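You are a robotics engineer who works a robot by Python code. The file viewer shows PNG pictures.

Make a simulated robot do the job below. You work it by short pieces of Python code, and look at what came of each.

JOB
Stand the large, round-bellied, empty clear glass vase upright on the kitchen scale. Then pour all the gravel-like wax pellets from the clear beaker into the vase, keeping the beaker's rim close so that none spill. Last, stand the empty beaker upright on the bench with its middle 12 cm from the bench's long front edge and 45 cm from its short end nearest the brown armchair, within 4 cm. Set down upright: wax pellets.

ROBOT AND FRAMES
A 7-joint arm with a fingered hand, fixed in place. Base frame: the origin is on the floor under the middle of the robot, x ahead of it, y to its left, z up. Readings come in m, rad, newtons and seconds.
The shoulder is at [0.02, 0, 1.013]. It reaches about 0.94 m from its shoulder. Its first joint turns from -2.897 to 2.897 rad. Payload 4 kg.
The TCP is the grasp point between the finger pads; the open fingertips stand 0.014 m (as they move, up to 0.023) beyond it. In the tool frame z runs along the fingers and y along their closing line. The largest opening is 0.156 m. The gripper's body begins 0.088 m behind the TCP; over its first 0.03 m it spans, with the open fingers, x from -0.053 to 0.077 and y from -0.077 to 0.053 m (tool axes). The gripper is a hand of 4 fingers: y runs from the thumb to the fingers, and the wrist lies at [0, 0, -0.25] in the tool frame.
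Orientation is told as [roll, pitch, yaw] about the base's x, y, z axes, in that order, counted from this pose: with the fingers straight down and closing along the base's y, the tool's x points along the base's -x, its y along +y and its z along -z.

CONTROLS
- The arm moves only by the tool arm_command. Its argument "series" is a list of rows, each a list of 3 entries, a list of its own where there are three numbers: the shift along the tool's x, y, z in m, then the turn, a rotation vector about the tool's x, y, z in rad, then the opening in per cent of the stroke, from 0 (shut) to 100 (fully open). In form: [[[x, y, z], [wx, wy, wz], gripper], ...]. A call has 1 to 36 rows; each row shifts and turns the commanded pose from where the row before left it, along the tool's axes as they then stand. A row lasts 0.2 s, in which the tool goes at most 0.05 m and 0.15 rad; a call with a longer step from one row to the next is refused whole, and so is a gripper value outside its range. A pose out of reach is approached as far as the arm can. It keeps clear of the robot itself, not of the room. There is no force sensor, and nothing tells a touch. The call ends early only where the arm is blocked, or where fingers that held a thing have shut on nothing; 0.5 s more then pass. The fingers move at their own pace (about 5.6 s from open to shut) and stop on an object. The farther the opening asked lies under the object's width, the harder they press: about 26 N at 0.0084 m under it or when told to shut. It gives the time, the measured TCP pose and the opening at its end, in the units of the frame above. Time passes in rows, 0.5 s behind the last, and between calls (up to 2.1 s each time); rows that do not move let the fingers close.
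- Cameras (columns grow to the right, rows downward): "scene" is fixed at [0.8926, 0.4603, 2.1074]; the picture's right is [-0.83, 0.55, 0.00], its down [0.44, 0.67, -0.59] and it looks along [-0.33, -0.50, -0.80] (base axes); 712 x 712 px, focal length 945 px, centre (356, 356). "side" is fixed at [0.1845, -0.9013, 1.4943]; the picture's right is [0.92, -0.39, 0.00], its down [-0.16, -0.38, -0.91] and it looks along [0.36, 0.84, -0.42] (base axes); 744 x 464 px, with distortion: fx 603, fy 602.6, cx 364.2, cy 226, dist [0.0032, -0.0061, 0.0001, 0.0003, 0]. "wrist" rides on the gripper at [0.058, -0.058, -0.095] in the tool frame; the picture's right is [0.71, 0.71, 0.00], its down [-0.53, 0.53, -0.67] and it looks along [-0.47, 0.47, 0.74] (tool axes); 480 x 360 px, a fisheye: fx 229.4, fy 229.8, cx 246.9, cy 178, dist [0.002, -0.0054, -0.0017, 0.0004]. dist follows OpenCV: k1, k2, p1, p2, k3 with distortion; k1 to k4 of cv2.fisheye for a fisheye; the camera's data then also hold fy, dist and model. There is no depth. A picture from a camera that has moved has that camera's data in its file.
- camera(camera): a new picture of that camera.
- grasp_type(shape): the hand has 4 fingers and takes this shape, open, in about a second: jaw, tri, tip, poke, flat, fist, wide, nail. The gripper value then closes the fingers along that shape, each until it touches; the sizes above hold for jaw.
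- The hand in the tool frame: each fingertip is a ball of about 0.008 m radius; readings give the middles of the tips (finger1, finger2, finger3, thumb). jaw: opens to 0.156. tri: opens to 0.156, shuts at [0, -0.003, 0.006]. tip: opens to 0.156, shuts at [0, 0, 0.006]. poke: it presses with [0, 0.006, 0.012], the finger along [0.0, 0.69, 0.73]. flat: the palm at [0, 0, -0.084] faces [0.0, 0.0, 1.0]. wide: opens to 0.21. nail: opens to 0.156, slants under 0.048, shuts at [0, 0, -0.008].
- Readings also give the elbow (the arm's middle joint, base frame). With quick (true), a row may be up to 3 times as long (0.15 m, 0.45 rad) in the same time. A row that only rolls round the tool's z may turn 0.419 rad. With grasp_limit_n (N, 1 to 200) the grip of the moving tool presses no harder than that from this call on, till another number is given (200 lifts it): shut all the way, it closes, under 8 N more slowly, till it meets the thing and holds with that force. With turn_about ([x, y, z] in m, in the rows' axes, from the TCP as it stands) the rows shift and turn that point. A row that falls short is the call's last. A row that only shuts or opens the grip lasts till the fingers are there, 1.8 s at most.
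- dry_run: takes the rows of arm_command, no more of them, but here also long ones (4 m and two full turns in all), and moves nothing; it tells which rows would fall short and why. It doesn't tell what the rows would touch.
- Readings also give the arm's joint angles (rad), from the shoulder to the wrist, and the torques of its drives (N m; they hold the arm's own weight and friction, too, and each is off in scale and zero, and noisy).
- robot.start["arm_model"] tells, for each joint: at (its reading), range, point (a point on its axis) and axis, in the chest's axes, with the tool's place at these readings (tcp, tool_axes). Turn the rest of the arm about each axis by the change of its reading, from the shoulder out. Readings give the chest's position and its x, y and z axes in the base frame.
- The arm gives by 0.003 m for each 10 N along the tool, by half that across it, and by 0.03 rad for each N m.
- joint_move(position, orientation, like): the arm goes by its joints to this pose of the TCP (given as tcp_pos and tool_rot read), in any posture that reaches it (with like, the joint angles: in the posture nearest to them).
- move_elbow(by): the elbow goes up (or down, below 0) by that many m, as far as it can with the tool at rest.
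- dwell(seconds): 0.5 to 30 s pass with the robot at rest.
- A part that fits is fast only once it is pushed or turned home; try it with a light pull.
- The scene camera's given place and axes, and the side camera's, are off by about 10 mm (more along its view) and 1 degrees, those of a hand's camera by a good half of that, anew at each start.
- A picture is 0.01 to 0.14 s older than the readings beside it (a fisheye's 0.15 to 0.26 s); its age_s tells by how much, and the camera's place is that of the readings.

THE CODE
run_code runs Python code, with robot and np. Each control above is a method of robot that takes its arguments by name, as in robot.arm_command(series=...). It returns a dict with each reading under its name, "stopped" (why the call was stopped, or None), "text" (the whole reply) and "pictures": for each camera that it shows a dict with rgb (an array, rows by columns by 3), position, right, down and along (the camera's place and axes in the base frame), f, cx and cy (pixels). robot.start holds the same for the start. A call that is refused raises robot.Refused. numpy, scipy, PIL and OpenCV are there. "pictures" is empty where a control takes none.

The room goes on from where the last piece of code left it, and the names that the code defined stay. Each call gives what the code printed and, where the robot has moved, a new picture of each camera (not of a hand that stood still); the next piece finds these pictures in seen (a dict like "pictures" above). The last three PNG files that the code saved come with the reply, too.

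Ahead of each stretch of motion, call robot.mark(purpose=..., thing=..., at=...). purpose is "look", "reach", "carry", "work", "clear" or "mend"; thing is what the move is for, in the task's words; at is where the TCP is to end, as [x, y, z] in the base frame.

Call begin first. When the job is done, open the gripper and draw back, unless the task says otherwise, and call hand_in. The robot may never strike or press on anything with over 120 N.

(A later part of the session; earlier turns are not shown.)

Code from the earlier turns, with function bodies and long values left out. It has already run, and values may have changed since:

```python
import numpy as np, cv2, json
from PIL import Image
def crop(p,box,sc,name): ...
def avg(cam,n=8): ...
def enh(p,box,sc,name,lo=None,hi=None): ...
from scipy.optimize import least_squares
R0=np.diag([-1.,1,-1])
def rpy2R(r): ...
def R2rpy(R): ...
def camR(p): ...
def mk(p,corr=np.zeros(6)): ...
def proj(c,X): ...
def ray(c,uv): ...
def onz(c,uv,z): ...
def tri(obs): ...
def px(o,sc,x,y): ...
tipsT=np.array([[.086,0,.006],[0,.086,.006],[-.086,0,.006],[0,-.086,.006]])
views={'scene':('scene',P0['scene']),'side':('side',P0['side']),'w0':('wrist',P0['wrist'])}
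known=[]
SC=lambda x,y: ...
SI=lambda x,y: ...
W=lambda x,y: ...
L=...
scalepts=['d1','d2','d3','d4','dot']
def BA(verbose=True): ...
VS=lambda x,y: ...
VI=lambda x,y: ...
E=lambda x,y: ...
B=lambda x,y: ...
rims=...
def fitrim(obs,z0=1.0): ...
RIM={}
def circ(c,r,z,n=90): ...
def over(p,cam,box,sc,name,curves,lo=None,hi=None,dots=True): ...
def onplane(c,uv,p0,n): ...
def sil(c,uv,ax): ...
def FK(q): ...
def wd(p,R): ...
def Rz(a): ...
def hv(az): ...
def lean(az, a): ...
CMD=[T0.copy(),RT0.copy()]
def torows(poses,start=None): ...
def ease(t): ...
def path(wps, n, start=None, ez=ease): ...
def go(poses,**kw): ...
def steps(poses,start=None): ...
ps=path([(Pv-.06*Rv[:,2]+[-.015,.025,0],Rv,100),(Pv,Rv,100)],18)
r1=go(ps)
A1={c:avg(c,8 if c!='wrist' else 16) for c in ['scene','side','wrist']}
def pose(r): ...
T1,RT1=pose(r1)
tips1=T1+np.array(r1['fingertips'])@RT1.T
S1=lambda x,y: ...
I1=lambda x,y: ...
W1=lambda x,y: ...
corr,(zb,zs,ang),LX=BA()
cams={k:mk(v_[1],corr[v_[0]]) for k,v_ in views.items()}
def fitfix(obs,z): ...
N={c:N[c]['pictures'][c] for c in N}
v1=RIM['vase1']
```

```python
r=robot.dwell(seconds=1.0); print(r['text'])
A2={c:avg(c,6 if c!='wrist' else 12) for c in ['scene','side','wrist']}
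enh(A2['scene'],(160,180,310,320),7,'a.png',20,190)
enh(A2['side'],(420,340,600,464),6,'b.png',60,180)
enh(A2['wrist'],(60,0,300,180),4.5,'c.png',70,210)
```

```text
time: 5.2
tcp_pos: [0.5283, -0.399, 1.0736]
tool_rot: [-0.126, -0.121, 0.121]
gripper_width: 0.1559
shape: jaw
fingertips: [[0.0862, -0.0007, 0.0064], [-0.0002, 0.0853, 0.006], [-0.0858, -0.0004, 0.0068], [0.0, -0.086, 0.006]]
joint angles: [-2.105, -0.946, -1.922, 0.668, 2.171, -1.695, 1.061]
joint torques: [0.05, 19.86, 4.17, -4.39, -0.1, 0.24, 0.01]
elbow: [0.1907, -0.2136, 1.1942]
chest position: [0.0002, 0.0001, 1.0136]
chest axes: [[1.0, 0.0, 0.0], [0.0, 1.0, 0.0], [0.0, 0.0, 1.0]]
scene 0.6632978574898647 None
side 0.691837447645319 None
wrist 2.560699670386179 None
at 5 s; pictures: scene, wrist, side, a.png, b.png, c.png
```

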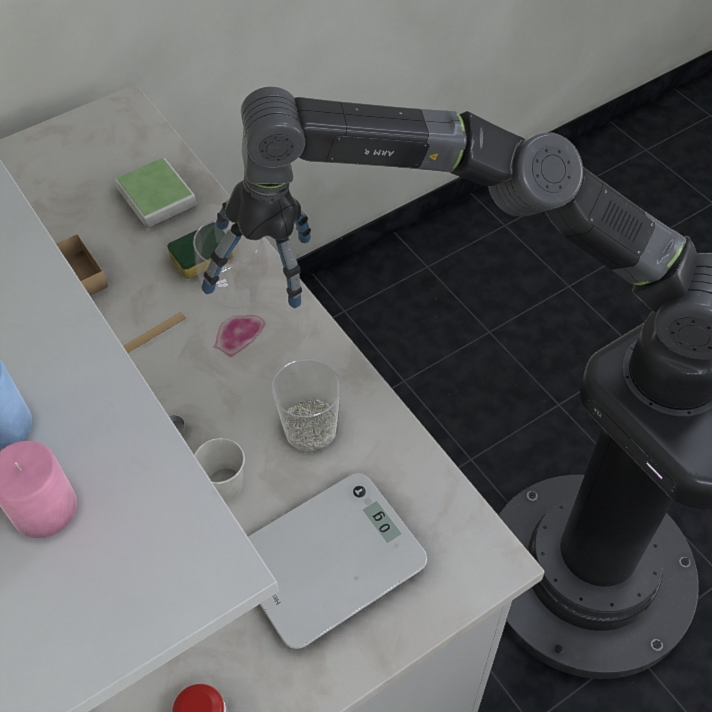

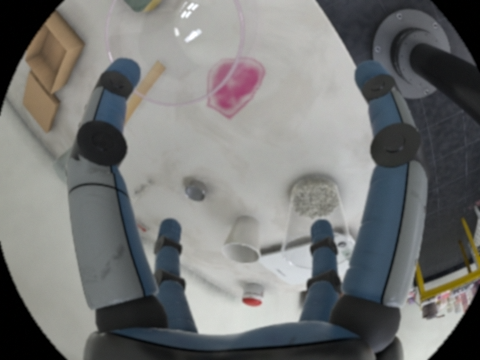

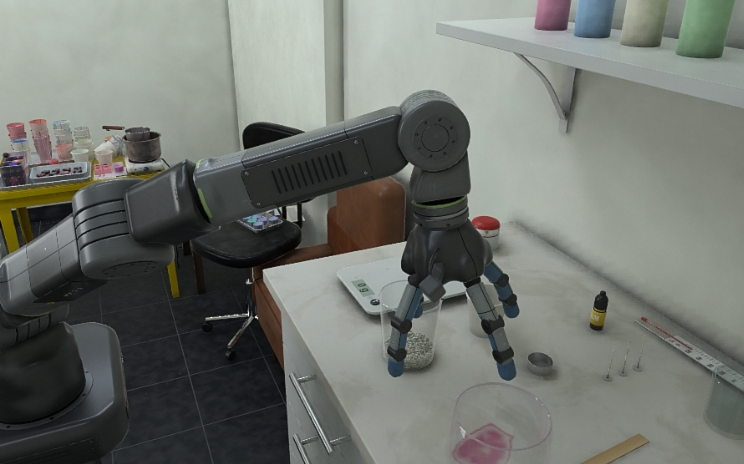

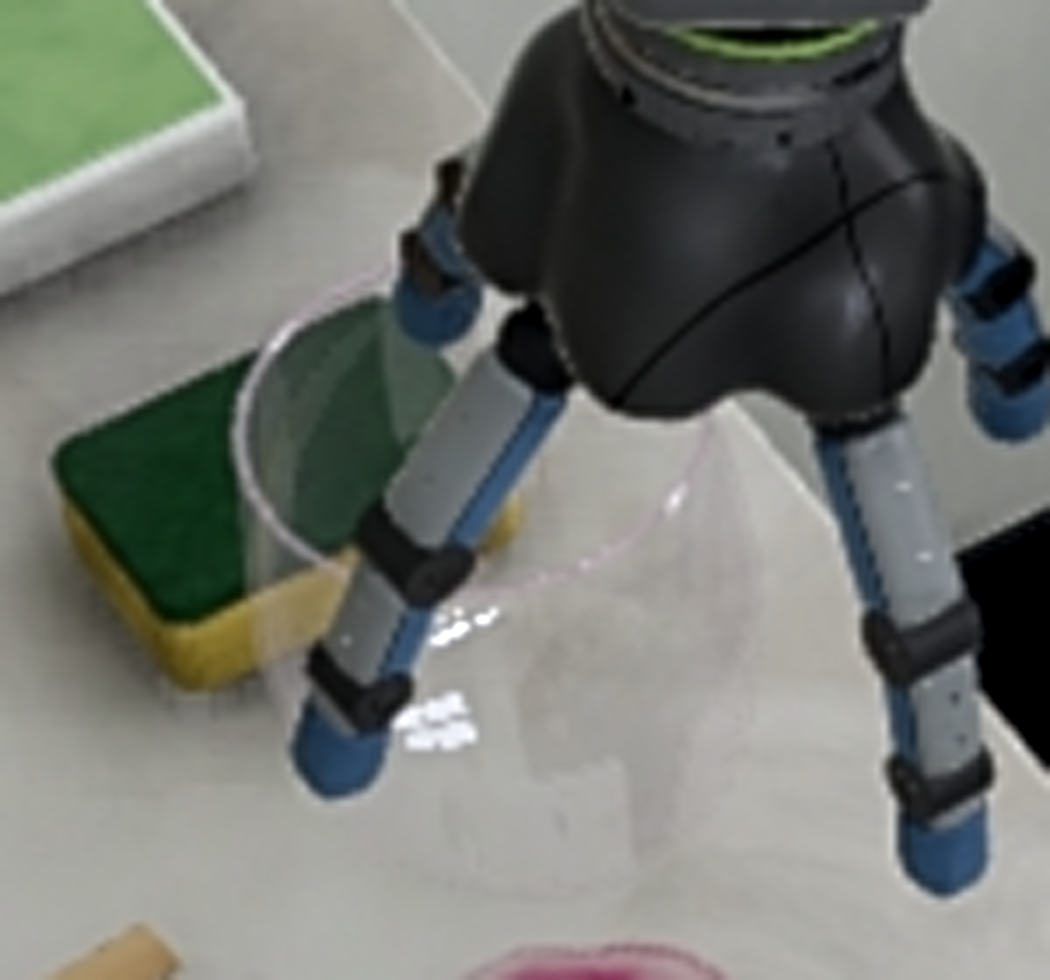

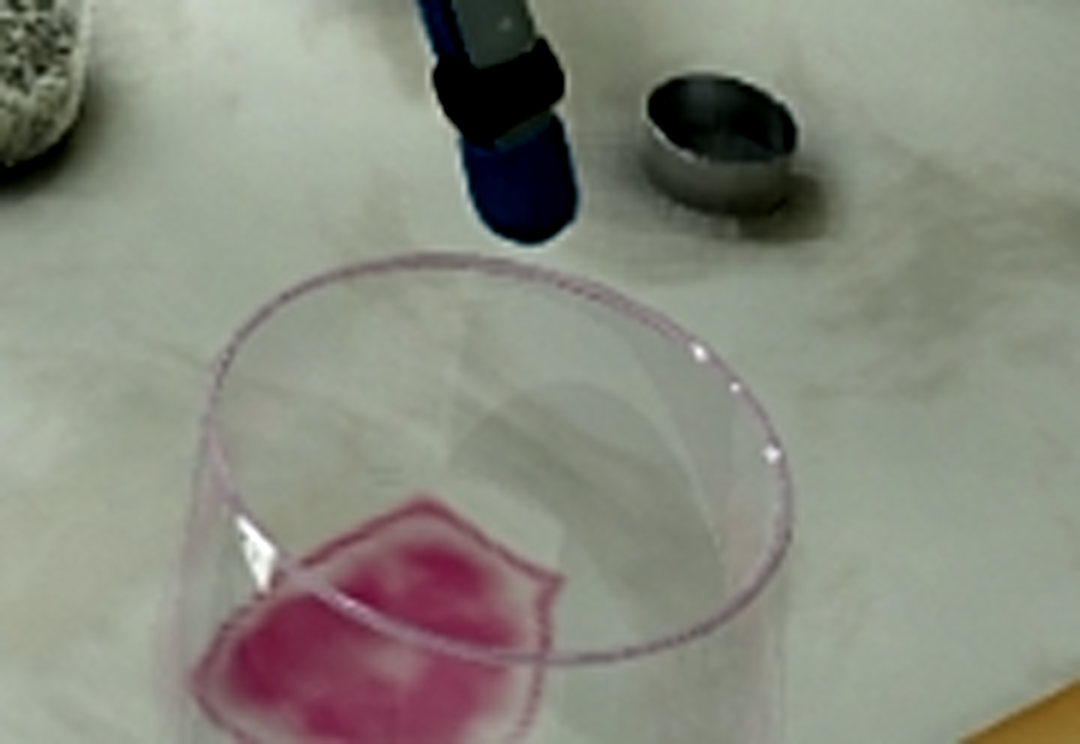

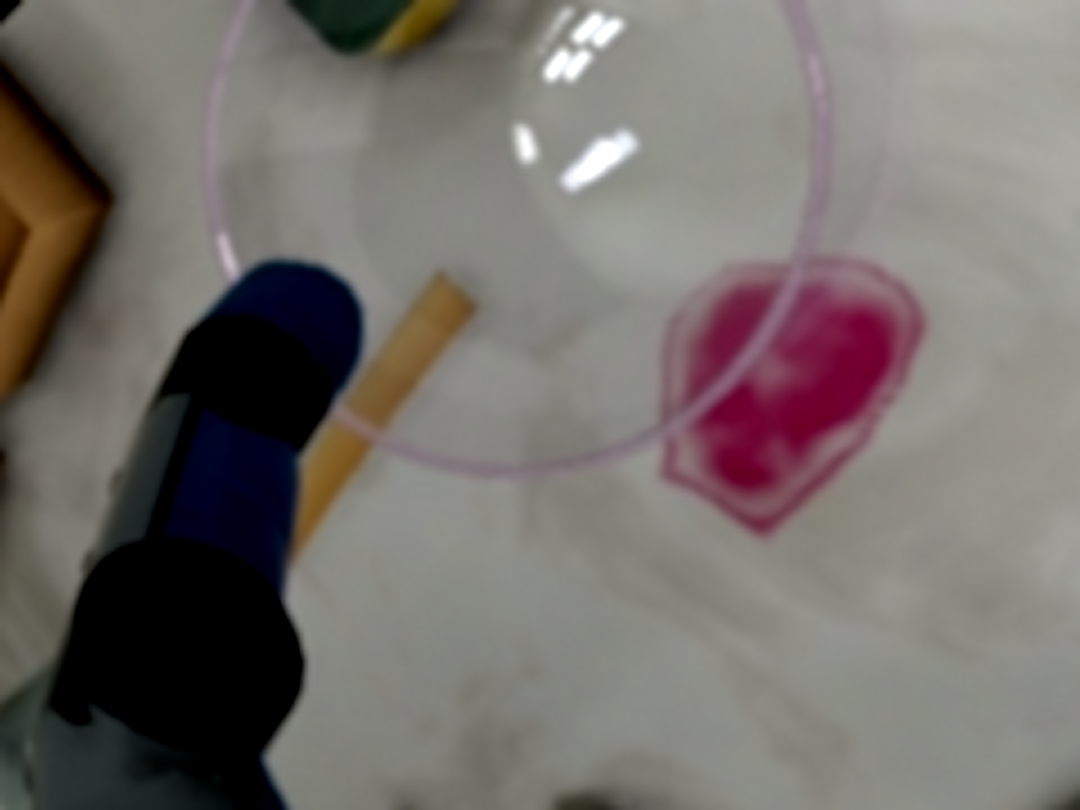

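```python
def wc(p): return mk(p,corr['wrist'])
cams['w2']=wc(A2['wrist'])
S2=lambda x,y:px((160,180),7,x,y); I2=lambda x,y:px((420,340),6,x,y); W2=lambda x,y:px((60,0),4.5,x,y)
rims['vase2']=[('scene',S2(*p)) for p in [(380,272),(284,335),(238,432),(260,505),(320,560),(500,591),(587,564),(677,497),(710,430)]]+\
 [('side',I2(*p)) for p in [(440,261),(290,295),(209,420),(240,515),(335,600),(450,645),(580,660),(720,620),(789,510),(772,453),(735,387),(699,351)]]+\
 [('w2',W2(*p)) for p in [(240,15),(211,150),(226,250),(350,420),(510,472),(640,440),(740,365),(810,240),(818,90),(795,10)]]
for c in ['scene','side','w2']: print(c,fitfix([o for o in rims['vase2'] if o[0]==c],1.0307))
v,sd=fitrim(rims['vase2']); print(v,sd); b=RIM['beaker']
azv=np.degrees(np.arctan2(v[1],v[0]-.02))
for a in [14,16,18,20,22]:
    R=lean(azv+180,a)@Rz(azv+45)@R0
    G=np.array([v[0],v[1],v[2]-.032])-.012*R[:,2]
    Pq=G-.07*R[:,2]
    print(a,G.round(4),round(wd(G,R),4),round(wd(Pq,R),4),((Pq+tipsT@R.T)[:,2].min()-.008-v[2]).round(4))
    print(robot.dry_run(series=torows([(Pq,R,100),(G,R,100)]))['text'][:300])
```

```text
scene (array([ 0.5306, -0.4951,  0.051 ]), np.float64(0.0004))
side (array([ 0.5306, -0.4957,  0.0509]), np.float64(0.0003))
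w2 (array([ 0.5317, -0.4948,  0.0513]), np.float64(0.0002))
[ 0.53093906 -0.49520305  1.0305897   0.05114192] 0.0005354518650195712
14 [ 0.5289 -0.4932  1.0102] 0.6909 0.702 0.019
would fall short: row 1 (row 1: the arm is stretched; short by 0.023 m and 0.035 rad; another posture of the arm reaches the last pose)
fingertips at the last pose, as now bent (base frame): [[0.447, -0.497, 0.99], [0.532, -0.409, 0.99], [0.617, -0.491, 1.019], [0.532, -0.579, 1.019]]
16 [ 0.5286 -0.4929  1.0101] 0.6818 0.6906 0.0163
every row is in reach
fingertips at the last pose, as now bent (base frame): [[0.447, -0.497, 0.987], [0.532, -0.41, 0.987], [0.616, -0.491, 1.021], [0.531, -0.578, 1.021]]
18 [ 0.5283 -0.4926  1.01  ] 0.6727 0.6792 0.0135
every row is in reach
fingertips at the last pose, as now bent (base frame): [[0.448, -0.497, 0.985], [0.532, -0.41, 0.985], [0.615, -0.49, 1.023], [0.531, -0.578, 1.023]]
20 [ 0.528  -0.4923  1.0099] 0.6635 0.6677 0.0106
every row is in reach
fingertips at the last pose, as now bent (base frame): [[0.448, -0.498, 0.983], [0.533, -0.41, 0.983], [0.615, -0.49, 1.025], [0.53, -0.577, 1.025]]
22 [ 0.5277 -0.4921  1.0097] 0.6544 0.6562 0.0077
every row is in reach
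fingertips at the last pose, as now bent (base frame): [[0.449, -0.498, 0.981], [0.533, -0.411, 0.981], [0.614, -0.489, 1.027], [0.53, -0.576, 1.027]]
at 5 s; pictures: scene, wrist, side
```

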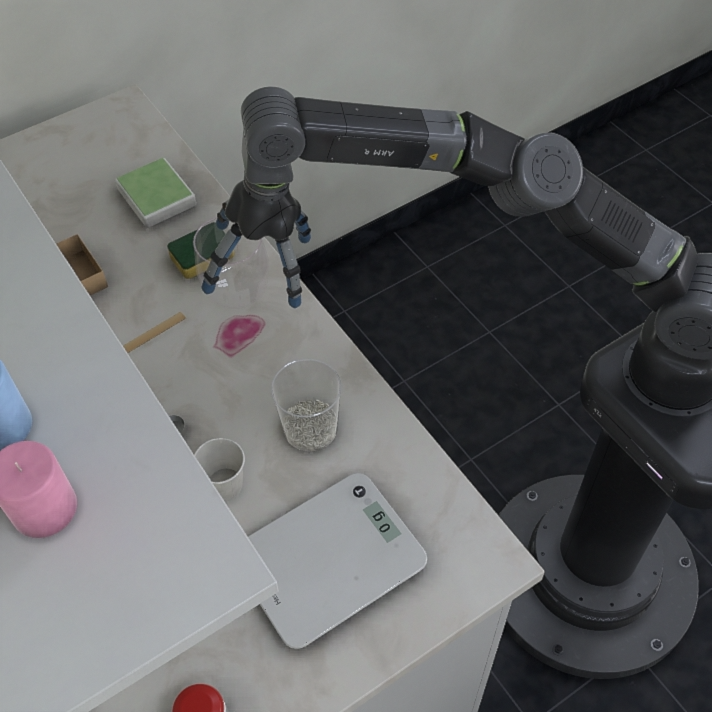

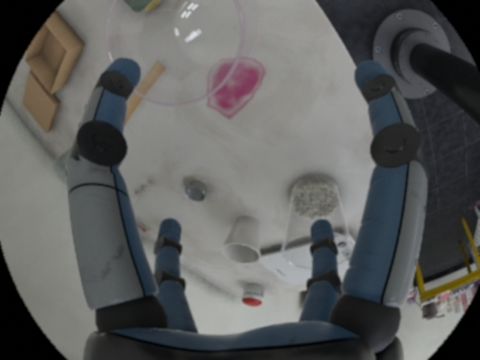

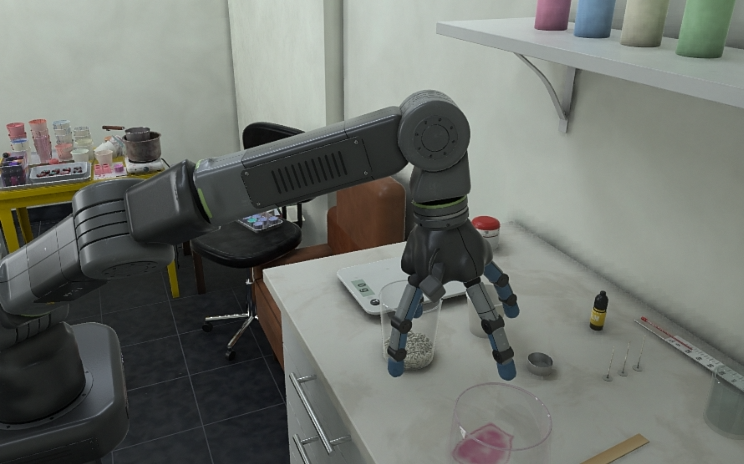

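```python
FJ=np.array([[.037,-.092],[.0706,-.045],[.082,-.013],[.086,.006]])
FD=np.array([[1,0],[0,1],[-1,0],[0,-1.]])
def finger(i,r,n=6):
    d=FJ-FJ[0]; Lf=np.linalg.norm(d[-1]); a=np.arcsin((r-FJ[0,0])/Lf)-np.arctan2(d[-1,0],d[-1,1])
    J=FJ[0]+np.c_[d[:,0]*np.cos(a)+d[:,1]*np.sin(a),-d[:,0]*np.sin(a)+d[:,1]*np.cos(a)]
    P=np.vstack([np.linspace(J[k],J[k+1],n,endpoint=False) for k in range(3)]+[J[3:]])
    return np.c_[P[:,:1]*FD[i],P[:,1]]
def dens(pr): 
    pr=np.array(pr); return np.vstack([np.linspace(pr[k],pr[k+1],20) for k in range(len(pr)-1)])
VP=dens([(0,0),(.025,0),(.040,.012),(.049,.028),(.054,.048),(.0562,.07),(.056,.09),(.0543,.11),(.052,.129)])
BP=dens([(0,0),(.038,0),(.0408,.004),(.0468,.104),(.0482,.108)])
def dist(X,c,prof,z0):
    r=np.linalg.norm(X[:,:2]-c[:2],axis=1); z=X[:,2]-z0
    return np.hypot(r[:,None]-prof[:,0],z[:,None]-prof[:,1]).min(1)
def contacts(G,R,c,prof,z0):
    out=[]
    for i in range(4):
        for r in np.arange(.086,.02,-.0002):
            F=finger(i,r,12); X=G+F@R.T; d=dist(X,c,prof,z0)-.008
            if d.min()<0:
                k=d.argmin(); out.append((r,F[k,2],X[k,2]-z0,X[-1,2]-z0,np.degrees(np.arctan2(*(X[k,:2]-c[:2])[::-1])),d[-1])); break
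    return np.array(out).round(4)
def clear(poses,c,prof,z0,r=.086):
    F=np.vstack([finger(i,r) for i in range(4)])
    return np.array([(dist(p+F@R.T,c,prof,z0)-.009).min() for p,R,g in poses]).round(3)
Rv=lean(azv+180,18)@Rz(azv+45)@R0
for dep in [.030,.034]:
  for off in [0,.002,.004]:
    G=np.array([v[0],v[1],v[2]-dep])-.012*Rv[:,2]+off*hv(azv)
    print(dep,off); print(contacts(G,Rv,v,VP,zb))
```

```text
0.03 0
[[   0.066     0.0137    0.0829    0.0829 -177.3345   -0.    ]
 [   0.066     0.0137    0.0829    0.0829   89.1266   -0.    ]
 [   0.0654   -0.0084    0.1324    0.1114    6.7613    0.002 ]
 [   0.0654   -0.0084    0.1324    0.1114  -94.9693    0.002 ]]
0.03 0.002
[[   0.0672    0.0133    0.0829    0.0829 -176.1026   -0.0001]
 [   0.0672    0.0133    0.0829    0.0829   87.8947   -0.0001]
 [   0.064    -0.008     0.1319    0.1108    5.2624    0.0021]
 [   0.064    -0.008     0.1319    0.1108  -93.4704    0.0021]]
0.03 0.004
[[   0.0684    0.013     0.083     0.083  -174.8701   -0.0002]
 [   0.0684    0.013     0.083     0.083    86.6622   -0.0002]
 [   0.0624   -0.0076    0.1312    0.11      3.7751    0.002 ]
 [   0.0624   -0.0076    0.1312    0.11    -91.983     0.002 ]]
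0.034 0
[[   0.066     0.0137    0.0789    0.0789 -177.3345   -0.0001]
 [   0.066     0.0137    0.0789    0.0789   89.1266   -0.0001]
 [   0.0672   -0.0117    0.1318    0.1083    7.4487    0.0034]
 [   0.0672   -0.0117    0.1318    0.1083  -95.6567    0.0034]]
0.034 0.002
[[   0.0672    0.0133    0.0789    0.0789 -176.1026   -0.0002]
 [   0.0672    0.0133    0.0789    0.0789   87.8947   -0.0002]
 [   0.0656   -0.0113    0.1311    0.1075    5.9459    0.0032]
 [   0.0656   -0.0113    0.1311    0.1075  -94.1538    0.0032]]
0.034 0.004
[[   0.0686    0.0129    0.079     0.079  -174.8912   -0.    ]
 [   0.0686    0.0129    0.079     0.079    86.6833   -0.    ]
 [   0.064    -0.0108    0.1304    0.1068    4.4566    0.0031]
 [   0.064    -0.0108    0.1304    0.1068  -92.6645    0.0031]]
at 5 s; pictures: none, as the robot has not moved
```

```python
Gv=np.array([v[0],v[1],v[2]-.029])-.012*Rv[:,2]
Pv=Gv-.06*Rv[:,2]+.008*hv(azv)+[0,0.002,0]
ps=path([(np.array([.521,-.45,1.078]),lean(azv+180,15.5)@Rz(azv+47)@R0,100),(Pv,Rv,100),(Gv,Rv,100)],14)
print(clear(ps,v,VP,zb)); print(np.array([wd(p,R) for p,R,g in ps]).round(3)); print(steps(ps))
print(np.array([p for p,R,g in ps]).round(3))
print(robot.dry_run(series=torows(ps))['text'])
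```

```text
[0.053 0.058 0.06  0.056 0.052 0.047 0.041 0.036 0.032 0.027 0.023 0.02  0.018 0.017]
[0.676 0.676 0.676 0.676 0.677 0.679 0.682 0.685 0.685 0.683 0.68  0.677 0.675 0.674]
(np.float64(0.016497752910171904), np.float64(0.03098549965603977))
[[ 0.528 -0.401  1.073]
 [ 0.527 -0.406  1.074]
 [ 0.525 -0.413  1.076]
 [ 0.524 -0.422  1.077]
 [ 0.522 -0.434  1.078]
 [ 0.521 -0.448  1.078]
 [ 0.521 -0.464  1.077]
 [ 0.521 -0.48   1.072]
 [ 0.521 -0.486  1.065]
 [ 0.523 -0.489  1.053]
 [ 0.525 -0.491  1.038]
 [ 0.527 -0.492  1.025]
 [ 0.528 -0.493  1.016]
 [ 0.528 -0.493  1.013]]
every row is in reach
fingertips at the last pose, as now bent (base frame): [[0.448, -0.497, 0.989], [0.532, -0.41, 0.989], [0.615, -0.49, 1.026], [0.531, -0.578, 1.026]]
at 5 s; pictures: scene, wrist, side
```

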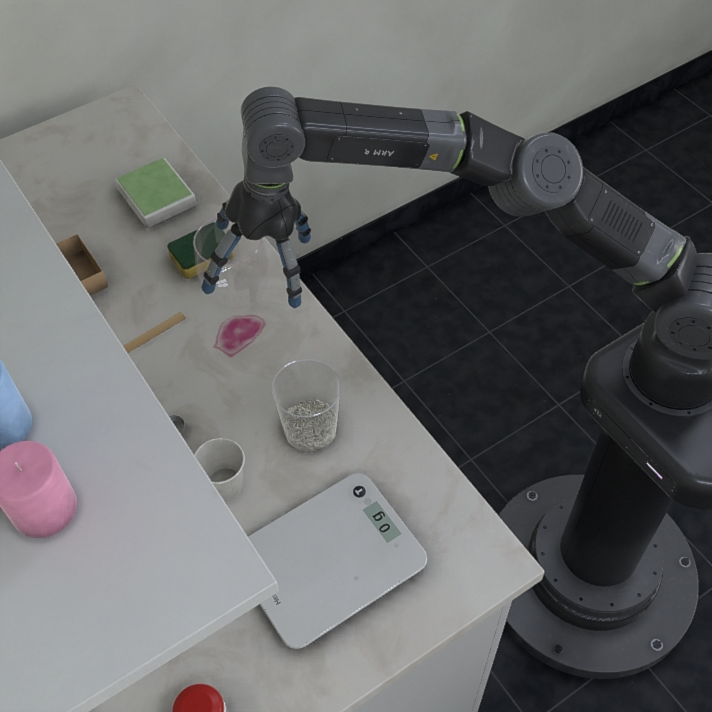

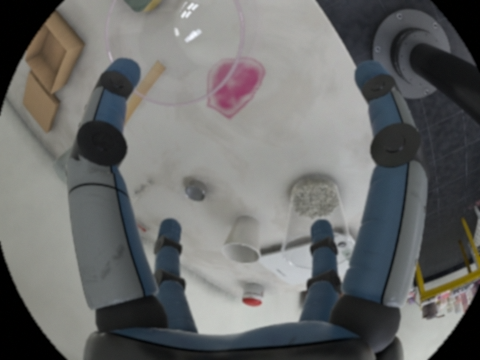

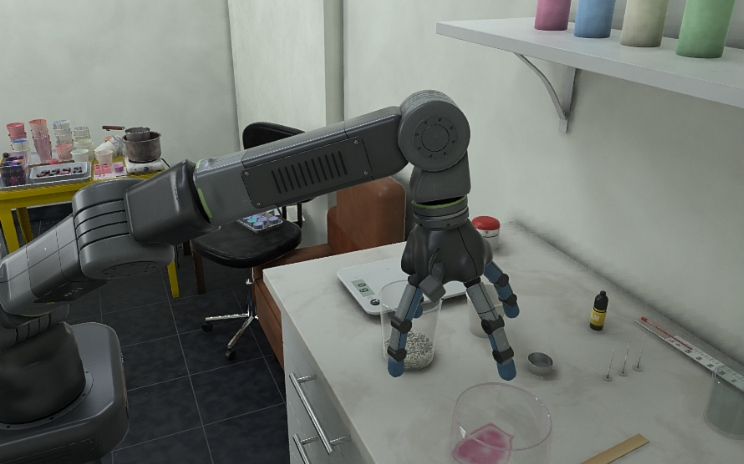

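```python
robot.mark(purpose='reach',thing='clear glass vase',at=Gv.tolist())
r2=go(ps)
A3={c:avg(c,4) for c in ['wrist']}
cams['w3']=wc(A3['wrist'])
over(A3['wrist'],cams['w3'],(0,0,480,360),2.2,'a.png',[circ(v,.051,v[2])],20,230)
```

```text
time: 8.3
tcp_pos: [0.5303, -0.4922, 1.0136]
tool_rot: [-0.227, -0.227, 0.041]
gripper_width: 0.1559
shape: jaw
fingertips: [[0.0862, -0.0007, 0.0064], [-0.0002, 0.0853, 0.006], [-0.0858, -0.0004, 0.0068], [0.0, -0.086, 0.006]]
joint angles: [-2.007, -1.042, -1.96, 0.698, 2.11, -1.442, 1.068]
joint torques: [0.57, 20.93, 4.76, -4.43, -0.06, 0.51, 0.01]
elbow: [0.1722, -0.2469, 1.1659]
joints allow a turn about the tool's z of: [1.92, -4.014]
chest position: [0.0002, 0.0001, 1.0136]
chest axes: [[1.0, 0.0, 0.0], [0.0, 1.0, 0.0], [0.0, 0.0, 1.0]]
stopped None
err [0.002  0.0004 0.0006] [-0.0009 -0.0068  0.    ]
wrist 1.7609069402020678 None
at 8 s; pictures: scene, wrist, side, a.png
```

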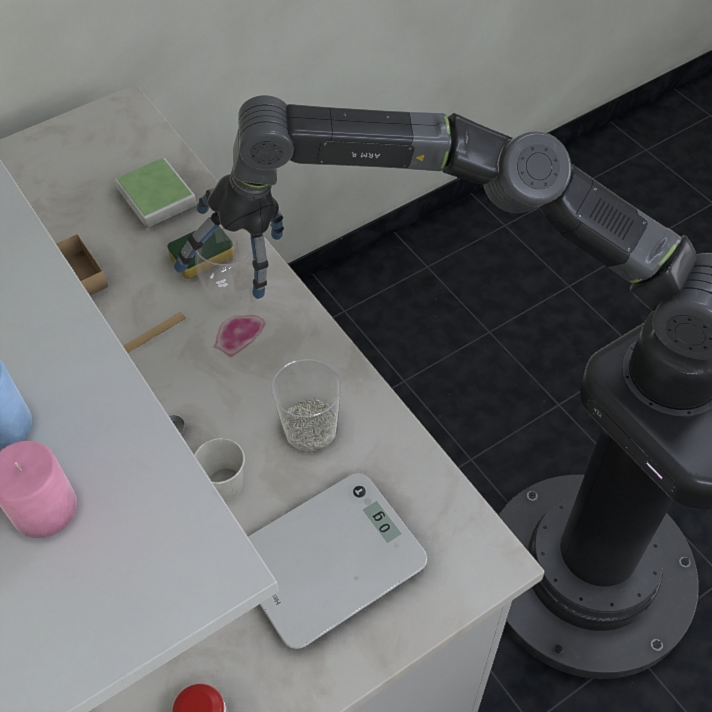

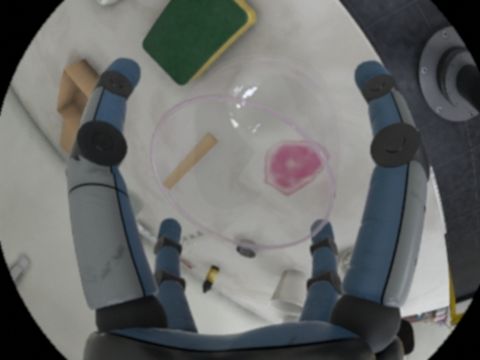

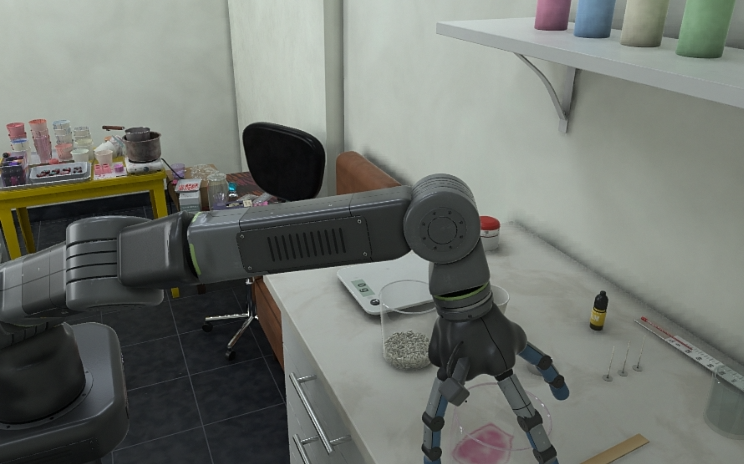

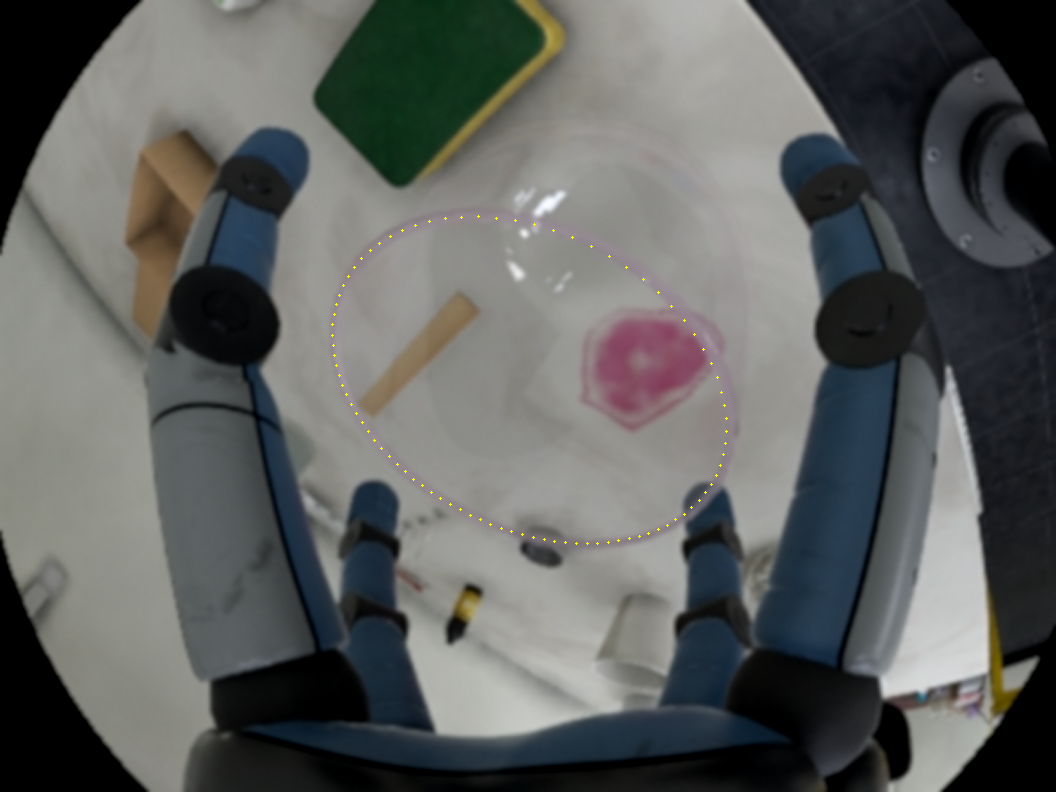

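```python
r3=go([(CMD[0],CMD[1],0)]*2,grasp_limit_n=15)
A4={c:avg(c,4) for c in ['wrist']}
cams['w4']=wc(A4['wrist'])
over(A4['wrist'],cams['w4'],(0,0,480,360),2.2,'a.png',[circ(v,.051,v[2])],20,230)
```

```text
time: 11.3
tcp_pos: [0.5303, -0.4917, 1.0135]
tool_rot: [-0.225, -0.225, 0.043]
gripper_width: 0.1044
shape: jaw
fingertips: [[0.0618, -0.0015, 0.0058], [-0.0005, 0.0587, 0.0061], [-0.0581, 0.0007, 0.0062], [0.0005, -0.0616, 0.0064]]
joint angles: [-2.009, -1.042, -1.96, 0.695, 2.112, -1.445, 1.066]
joint torques: [-0.35, 20.88, 4.45, -5.2, -0.16, 0.47, -0.04]
elbow: [0.1749, -0.243, 1.1676]
joints allow a turn about the tool's z of: [1.92, -4.014]
chest position: [0.0002, 0.0001, 1.0136]
chest axes: [[1.0, 0.0, 0.0], [0.0, 1.0, 0.0], [0.0, 0.0, 1.0]]
stopped None
err [0.002  0.0009 0.0005] [ 0.001  -0.0047  0.0025]
wrist 5.230615090742625 None
at 11 s; pictures: scene, wrist, side, a.png
```

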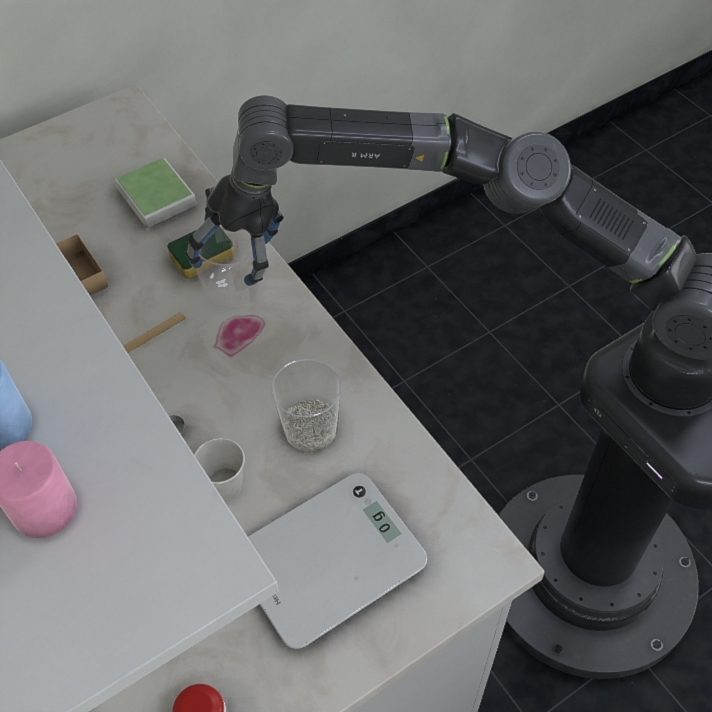

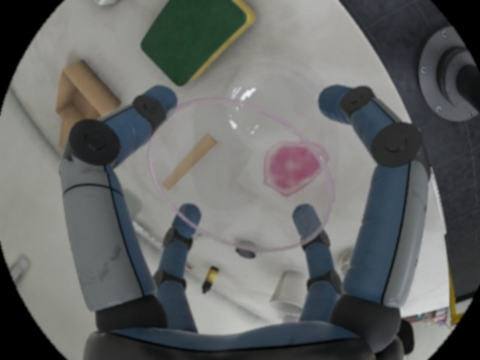

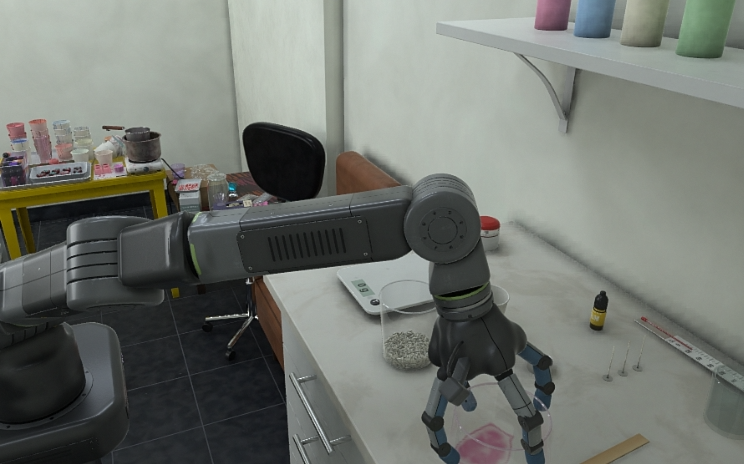

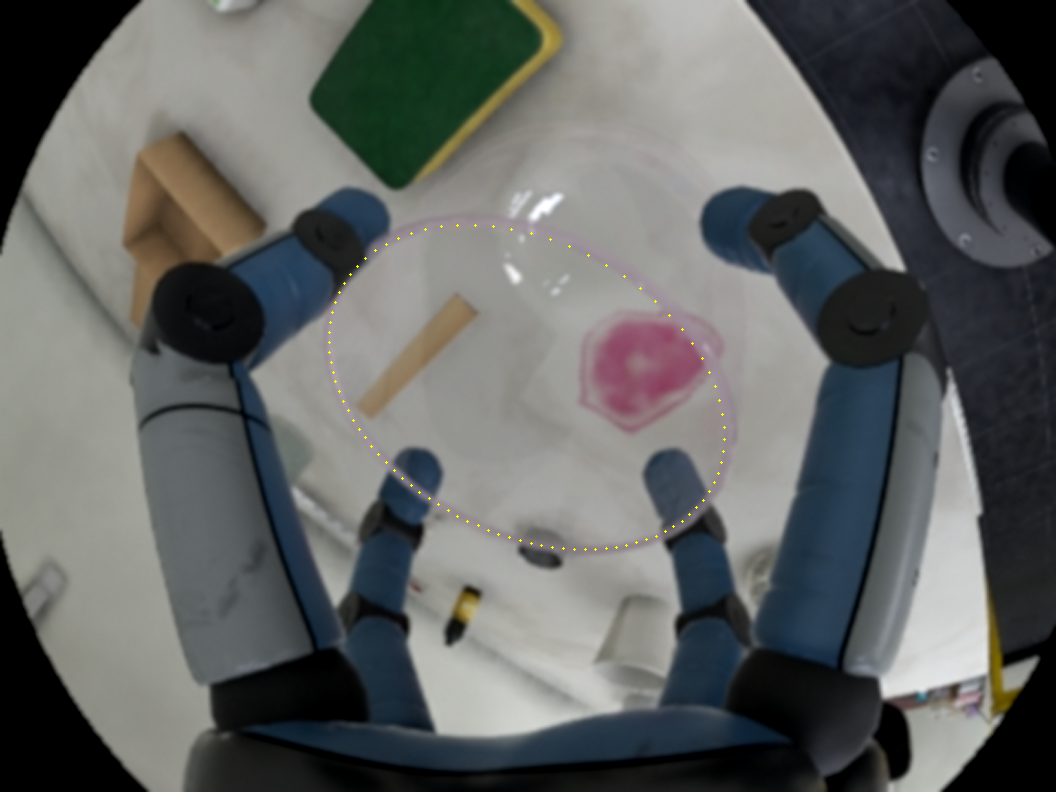

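```python
T3,RT3=pose(r3)
for nm,p,ax in [('pip1',(874,317),1),('dip1',(783,220),1),('tip1',(738,227),1),('pipT',(208,311),0),('dipT',(330,240),0),('tipT',(355,222),0)]:
    print(nm,((onplane(cams['w4'],(p[0]/2.2,p[1]/2.2),T3,RT3[:,ax])-T3)@RT3).round(4))
vb_t=RT3.T@(np.array([v[0],v[1],zb])-T3); vax_t=RT3.T@[0,0,1.]
def vpose(base,yaw):
    R=Rz(yaw)@Rv; return (np.array(base)-R@vb_t,R,0)
ps=path([(Gv+[0,0,.015],Rv,0),(Gv+[-.004,.012,.05],Rz(1)@Rv,0)],7)
print([round(wd(p,R),3) for p,R,g in ps]); 
d=robot.dry_run(series=torows(ps))['text']; print(d)
VPL=np.array([.660,-.020,zs])
if d.startswith('every'):
    robot.mark(purpose='carry',thing='clear glass vase',at=vpose(VPL,40)[0].tolist())
    r4=go(ps)
    A5=avg('wrist',4)
    def circ3(c,ax,r,n=90):
        ax=ax/np.linalg.norm(ax); e1=np.cross(ax,[.3,.5,.1]); e1/=np.linalg.norm(e1); e2=np.cross(ax,e1); t=np.linspace(0,2*np.pi,n)[:,None]
        return c+r*(np.cos(t)*e1+np.sin(t)*e2)
    T,R=pose(r4)
    over(A5,wc(A5),(0,0,480,360),2.2,'a.png',[circ3(T+R@(vb_t+.129*vax_t),R@vax_t,.051)],20,230)
```

```text
pip1 [ 0.0749  0.     -0.0414]
dip1 [ 0.0743  0.     -0.0028]
tip1 [ 0.0652 -0.      0.0062]
pipT [ 0.     -0.075  -0.0409]
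dipT [-0.     -0.0654 -0.0026]
tipT [ 0.     -0.0634  0.0104]
[np.float64(0.675), np.float64(0.677), np.float64(0.681), np.float64(0.683), np.float64(0.683), np.float64(0.683), np.float64(0.683)]
every row is in reach
fingertips at the last pose, as now bent (base frame): [[0.467, -0.486, 1.044], [0.527, -0.424, 1.044], [0.584, -0.477, 1.07], [0.528, -0.541, 1.071]]
time: 13.1
tcp_pos: [0.5272, -0.4808, 1.0635]
tool_rot: [-0.231, -0.224, 0.059]
gripper_width: 0.104
shape: jaw
fingertips: [[0.0623, 0.0001, 0.006], [-0.0011, 0.059, 0.0055], [-0.0593, -0.0005, 0.0057], [0.0005, -0.0616, 0.0064]]
joint angles: [-2.077, -1.011, -1.932, 0.559, 2.091, -1.557, 1.007]
joint torques: [0.4, 23.03, 4.34, -4.41, -0.12, 0.5, -0.01]
elbow: [0.1923, -0.2311, 1.174]
joints allow a turn about the tool's z of: [2.094, -4.014]
chest position: [0.0002, 0.0001, 1.0136]
chest axes: [[1.0, 0.0, 0.0], [0.0, 1.0, 0.0], [0.0, 0.0, 1.0]]
stopped None
err [ 0.0029 -0.0002  0.0005] [-0.0048 -0.004  -0.0003]
wrist 3.4105867178562215 None
at 13 s; pictures: scene, wrist, side, a.png
```

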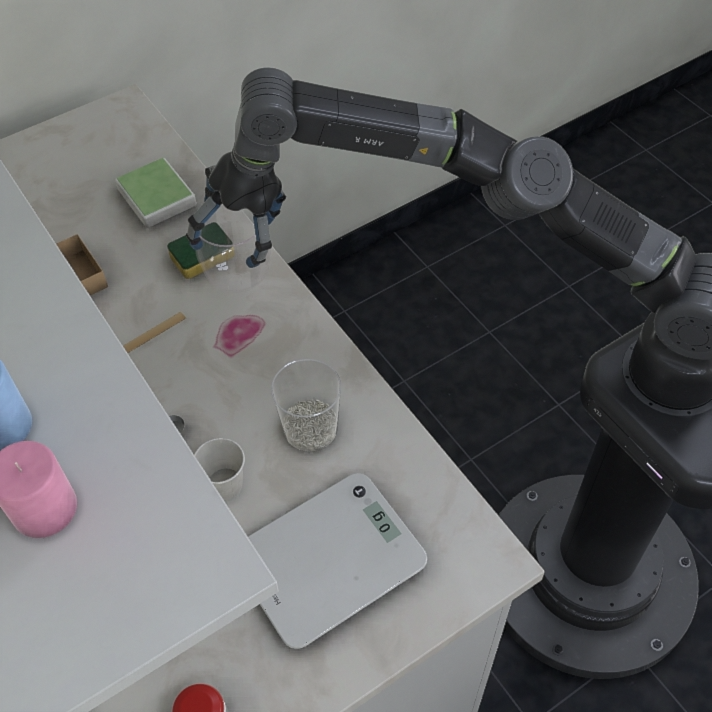

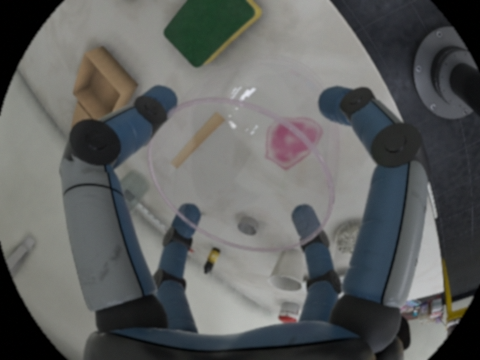

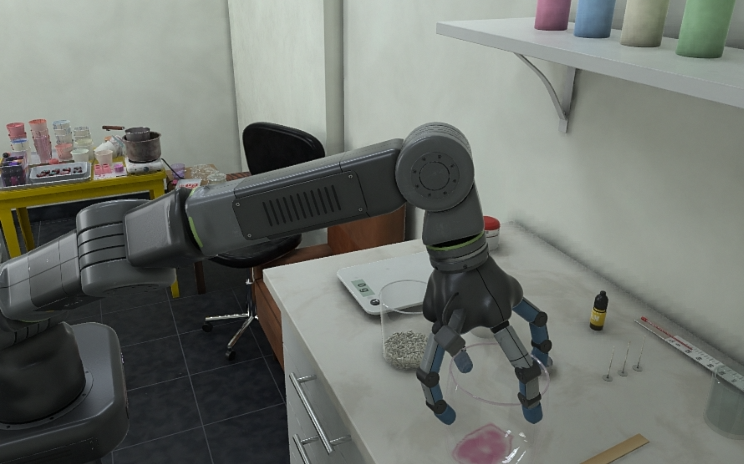

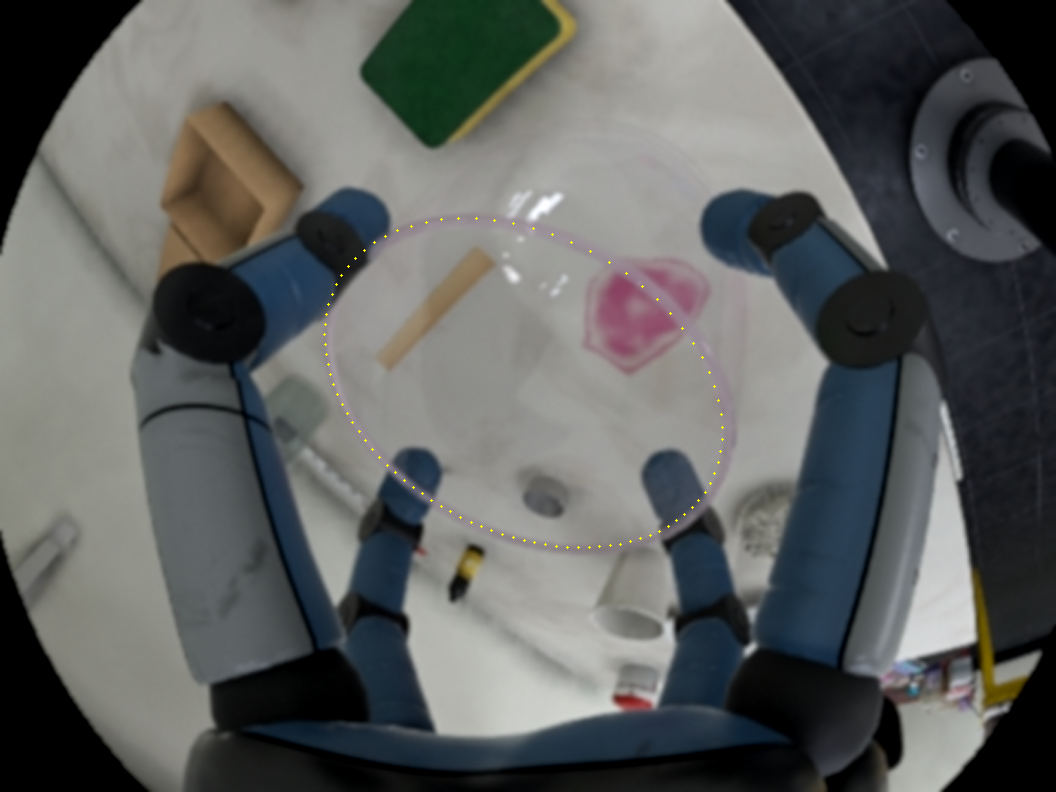

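```python
ps=path([vpose([.538,-.35,1.036],10),vpose([.572,-.21,1.048],20),vpose([.632,-.075,1.025],31),vpose([.658,-.023,.972],35),vpose(VPL+[0,0,.015],35)],26)
def surf(base,ax,prof,n=24):
    return np.vstack([circ3(base+ax*z,ax,max(r,1e-4),n) for r,z in prof[::8]]+[circ3(base+ax*prof[-1,1],ax,prof[-1,0],72)])
cl=[round(dist(surf(p+R@vb_t,R@vax_t,VP),b,BP,zb).min(),3) for p,R,g in ps]
print(np.array(cl)); print(np.array([round(wd(p,R),3) for p,R,g in ps])); print(steps(ps))
d=robot.dry_run(series=torows(ps))['text']; print(d)
if d.startswith('every') and min(cl)>.025:
    robot.mark(purpose='carry',thing='clear glass vase',at=vpose(VPL,35)[0].tolist())
    r5=go(ps)
    A6={c:avg(c,4) for c in ['scene','side','wrist']}
    T,R=pose(r5); cv=[circ3(T+R@(vb_t+.129*vax_t),R@vax_t,.051),circ3(T+R@vb_t,R@vax_t,.025)]
    print(T+R@vb_t,R@vax_t)
    over(A6['wrist'],wc(A6['wrist']),(0,0,480,360),2.2,'a.png',cv+[np.array([LX[k] for k in scalepts+['button']])],20,230)
    over(A6['side'],cams['side'],(320,170,500,330),6,'b.png',cv,20,200)
```

```text
[0.173 0.168 0.161 0.15  0.138 0.124 0.108 0.09  0.071 0.052 0.038 0.036 0.039 0.04  0.036 0.033 0.043 0.058 0.074 0.09  0.101 0.106 0.107 0.107 0.107 0.107]
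[0.682 0.681 0.68  0.678 0.676 0.674 0.671 0.667 0.662 0.654 0.648 0.643 0.64  0.639 0.639 0.641 0.644 0.646 0.648 0.647 0.644 0.639 0.633 0.628 0.625 0.624]
(np.float64(0.03411315665119311), np.float64(0.043654642417733605))
every row is in reach
fingertips at the last pose, as now bent (base frame): [[0.613, -0.054, 1.028], [0.629, 0.031, 1.029], [0.707, 0.018, 1.054], [0.695, -0.066, 1.055]]
time: 18.9
tcp_pos: [0.6593, -0.0176, 1.0464]
tool_rot: [-0.233, -0.222, 0.654]
gripper_width: 0.1039
shape: jaw
fingertips: [[0.0623, 0.0001, 0.006], [-0.0006, 0.0588, 0.0063], [-0.0593, -0.0005, 0.0057], [-0.0001, -0.0621, 0.0058]]
joint angles: [-2.496, -0.838, -1.862, 1.124, 2.173, -1.398, 1.354]
joint torques: [-0.48, 17.79, 5.93, -6.46, -0.42, 0.6, 0.04]
elbow: [0.2431, -0.1221, 1.2246]
joints allow a turn about the tool's z of: [1.745, -4.363]
chest position: [0.0002, 0.0001, 1.0136]
chest axes: [[1.0, 0.0, 0.0], [0.0, 1.0, 0.0], [0.0, 0.0, 1.0]]
stopped None
err [ 0.0015 -0.0005 -0.0005] [-0.0045 -0.0056  0.0008]
scene 0.6025074971092136 None
side 0.6292138914469833 None
wrist 4.96145046984643 None
[ 0.66209215 -0.02100328  0.93465527] [-0.00235778  0.00801842  0.99996507]
at 19 s; pictures: scene, wrist, side, a.png, b.png
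```

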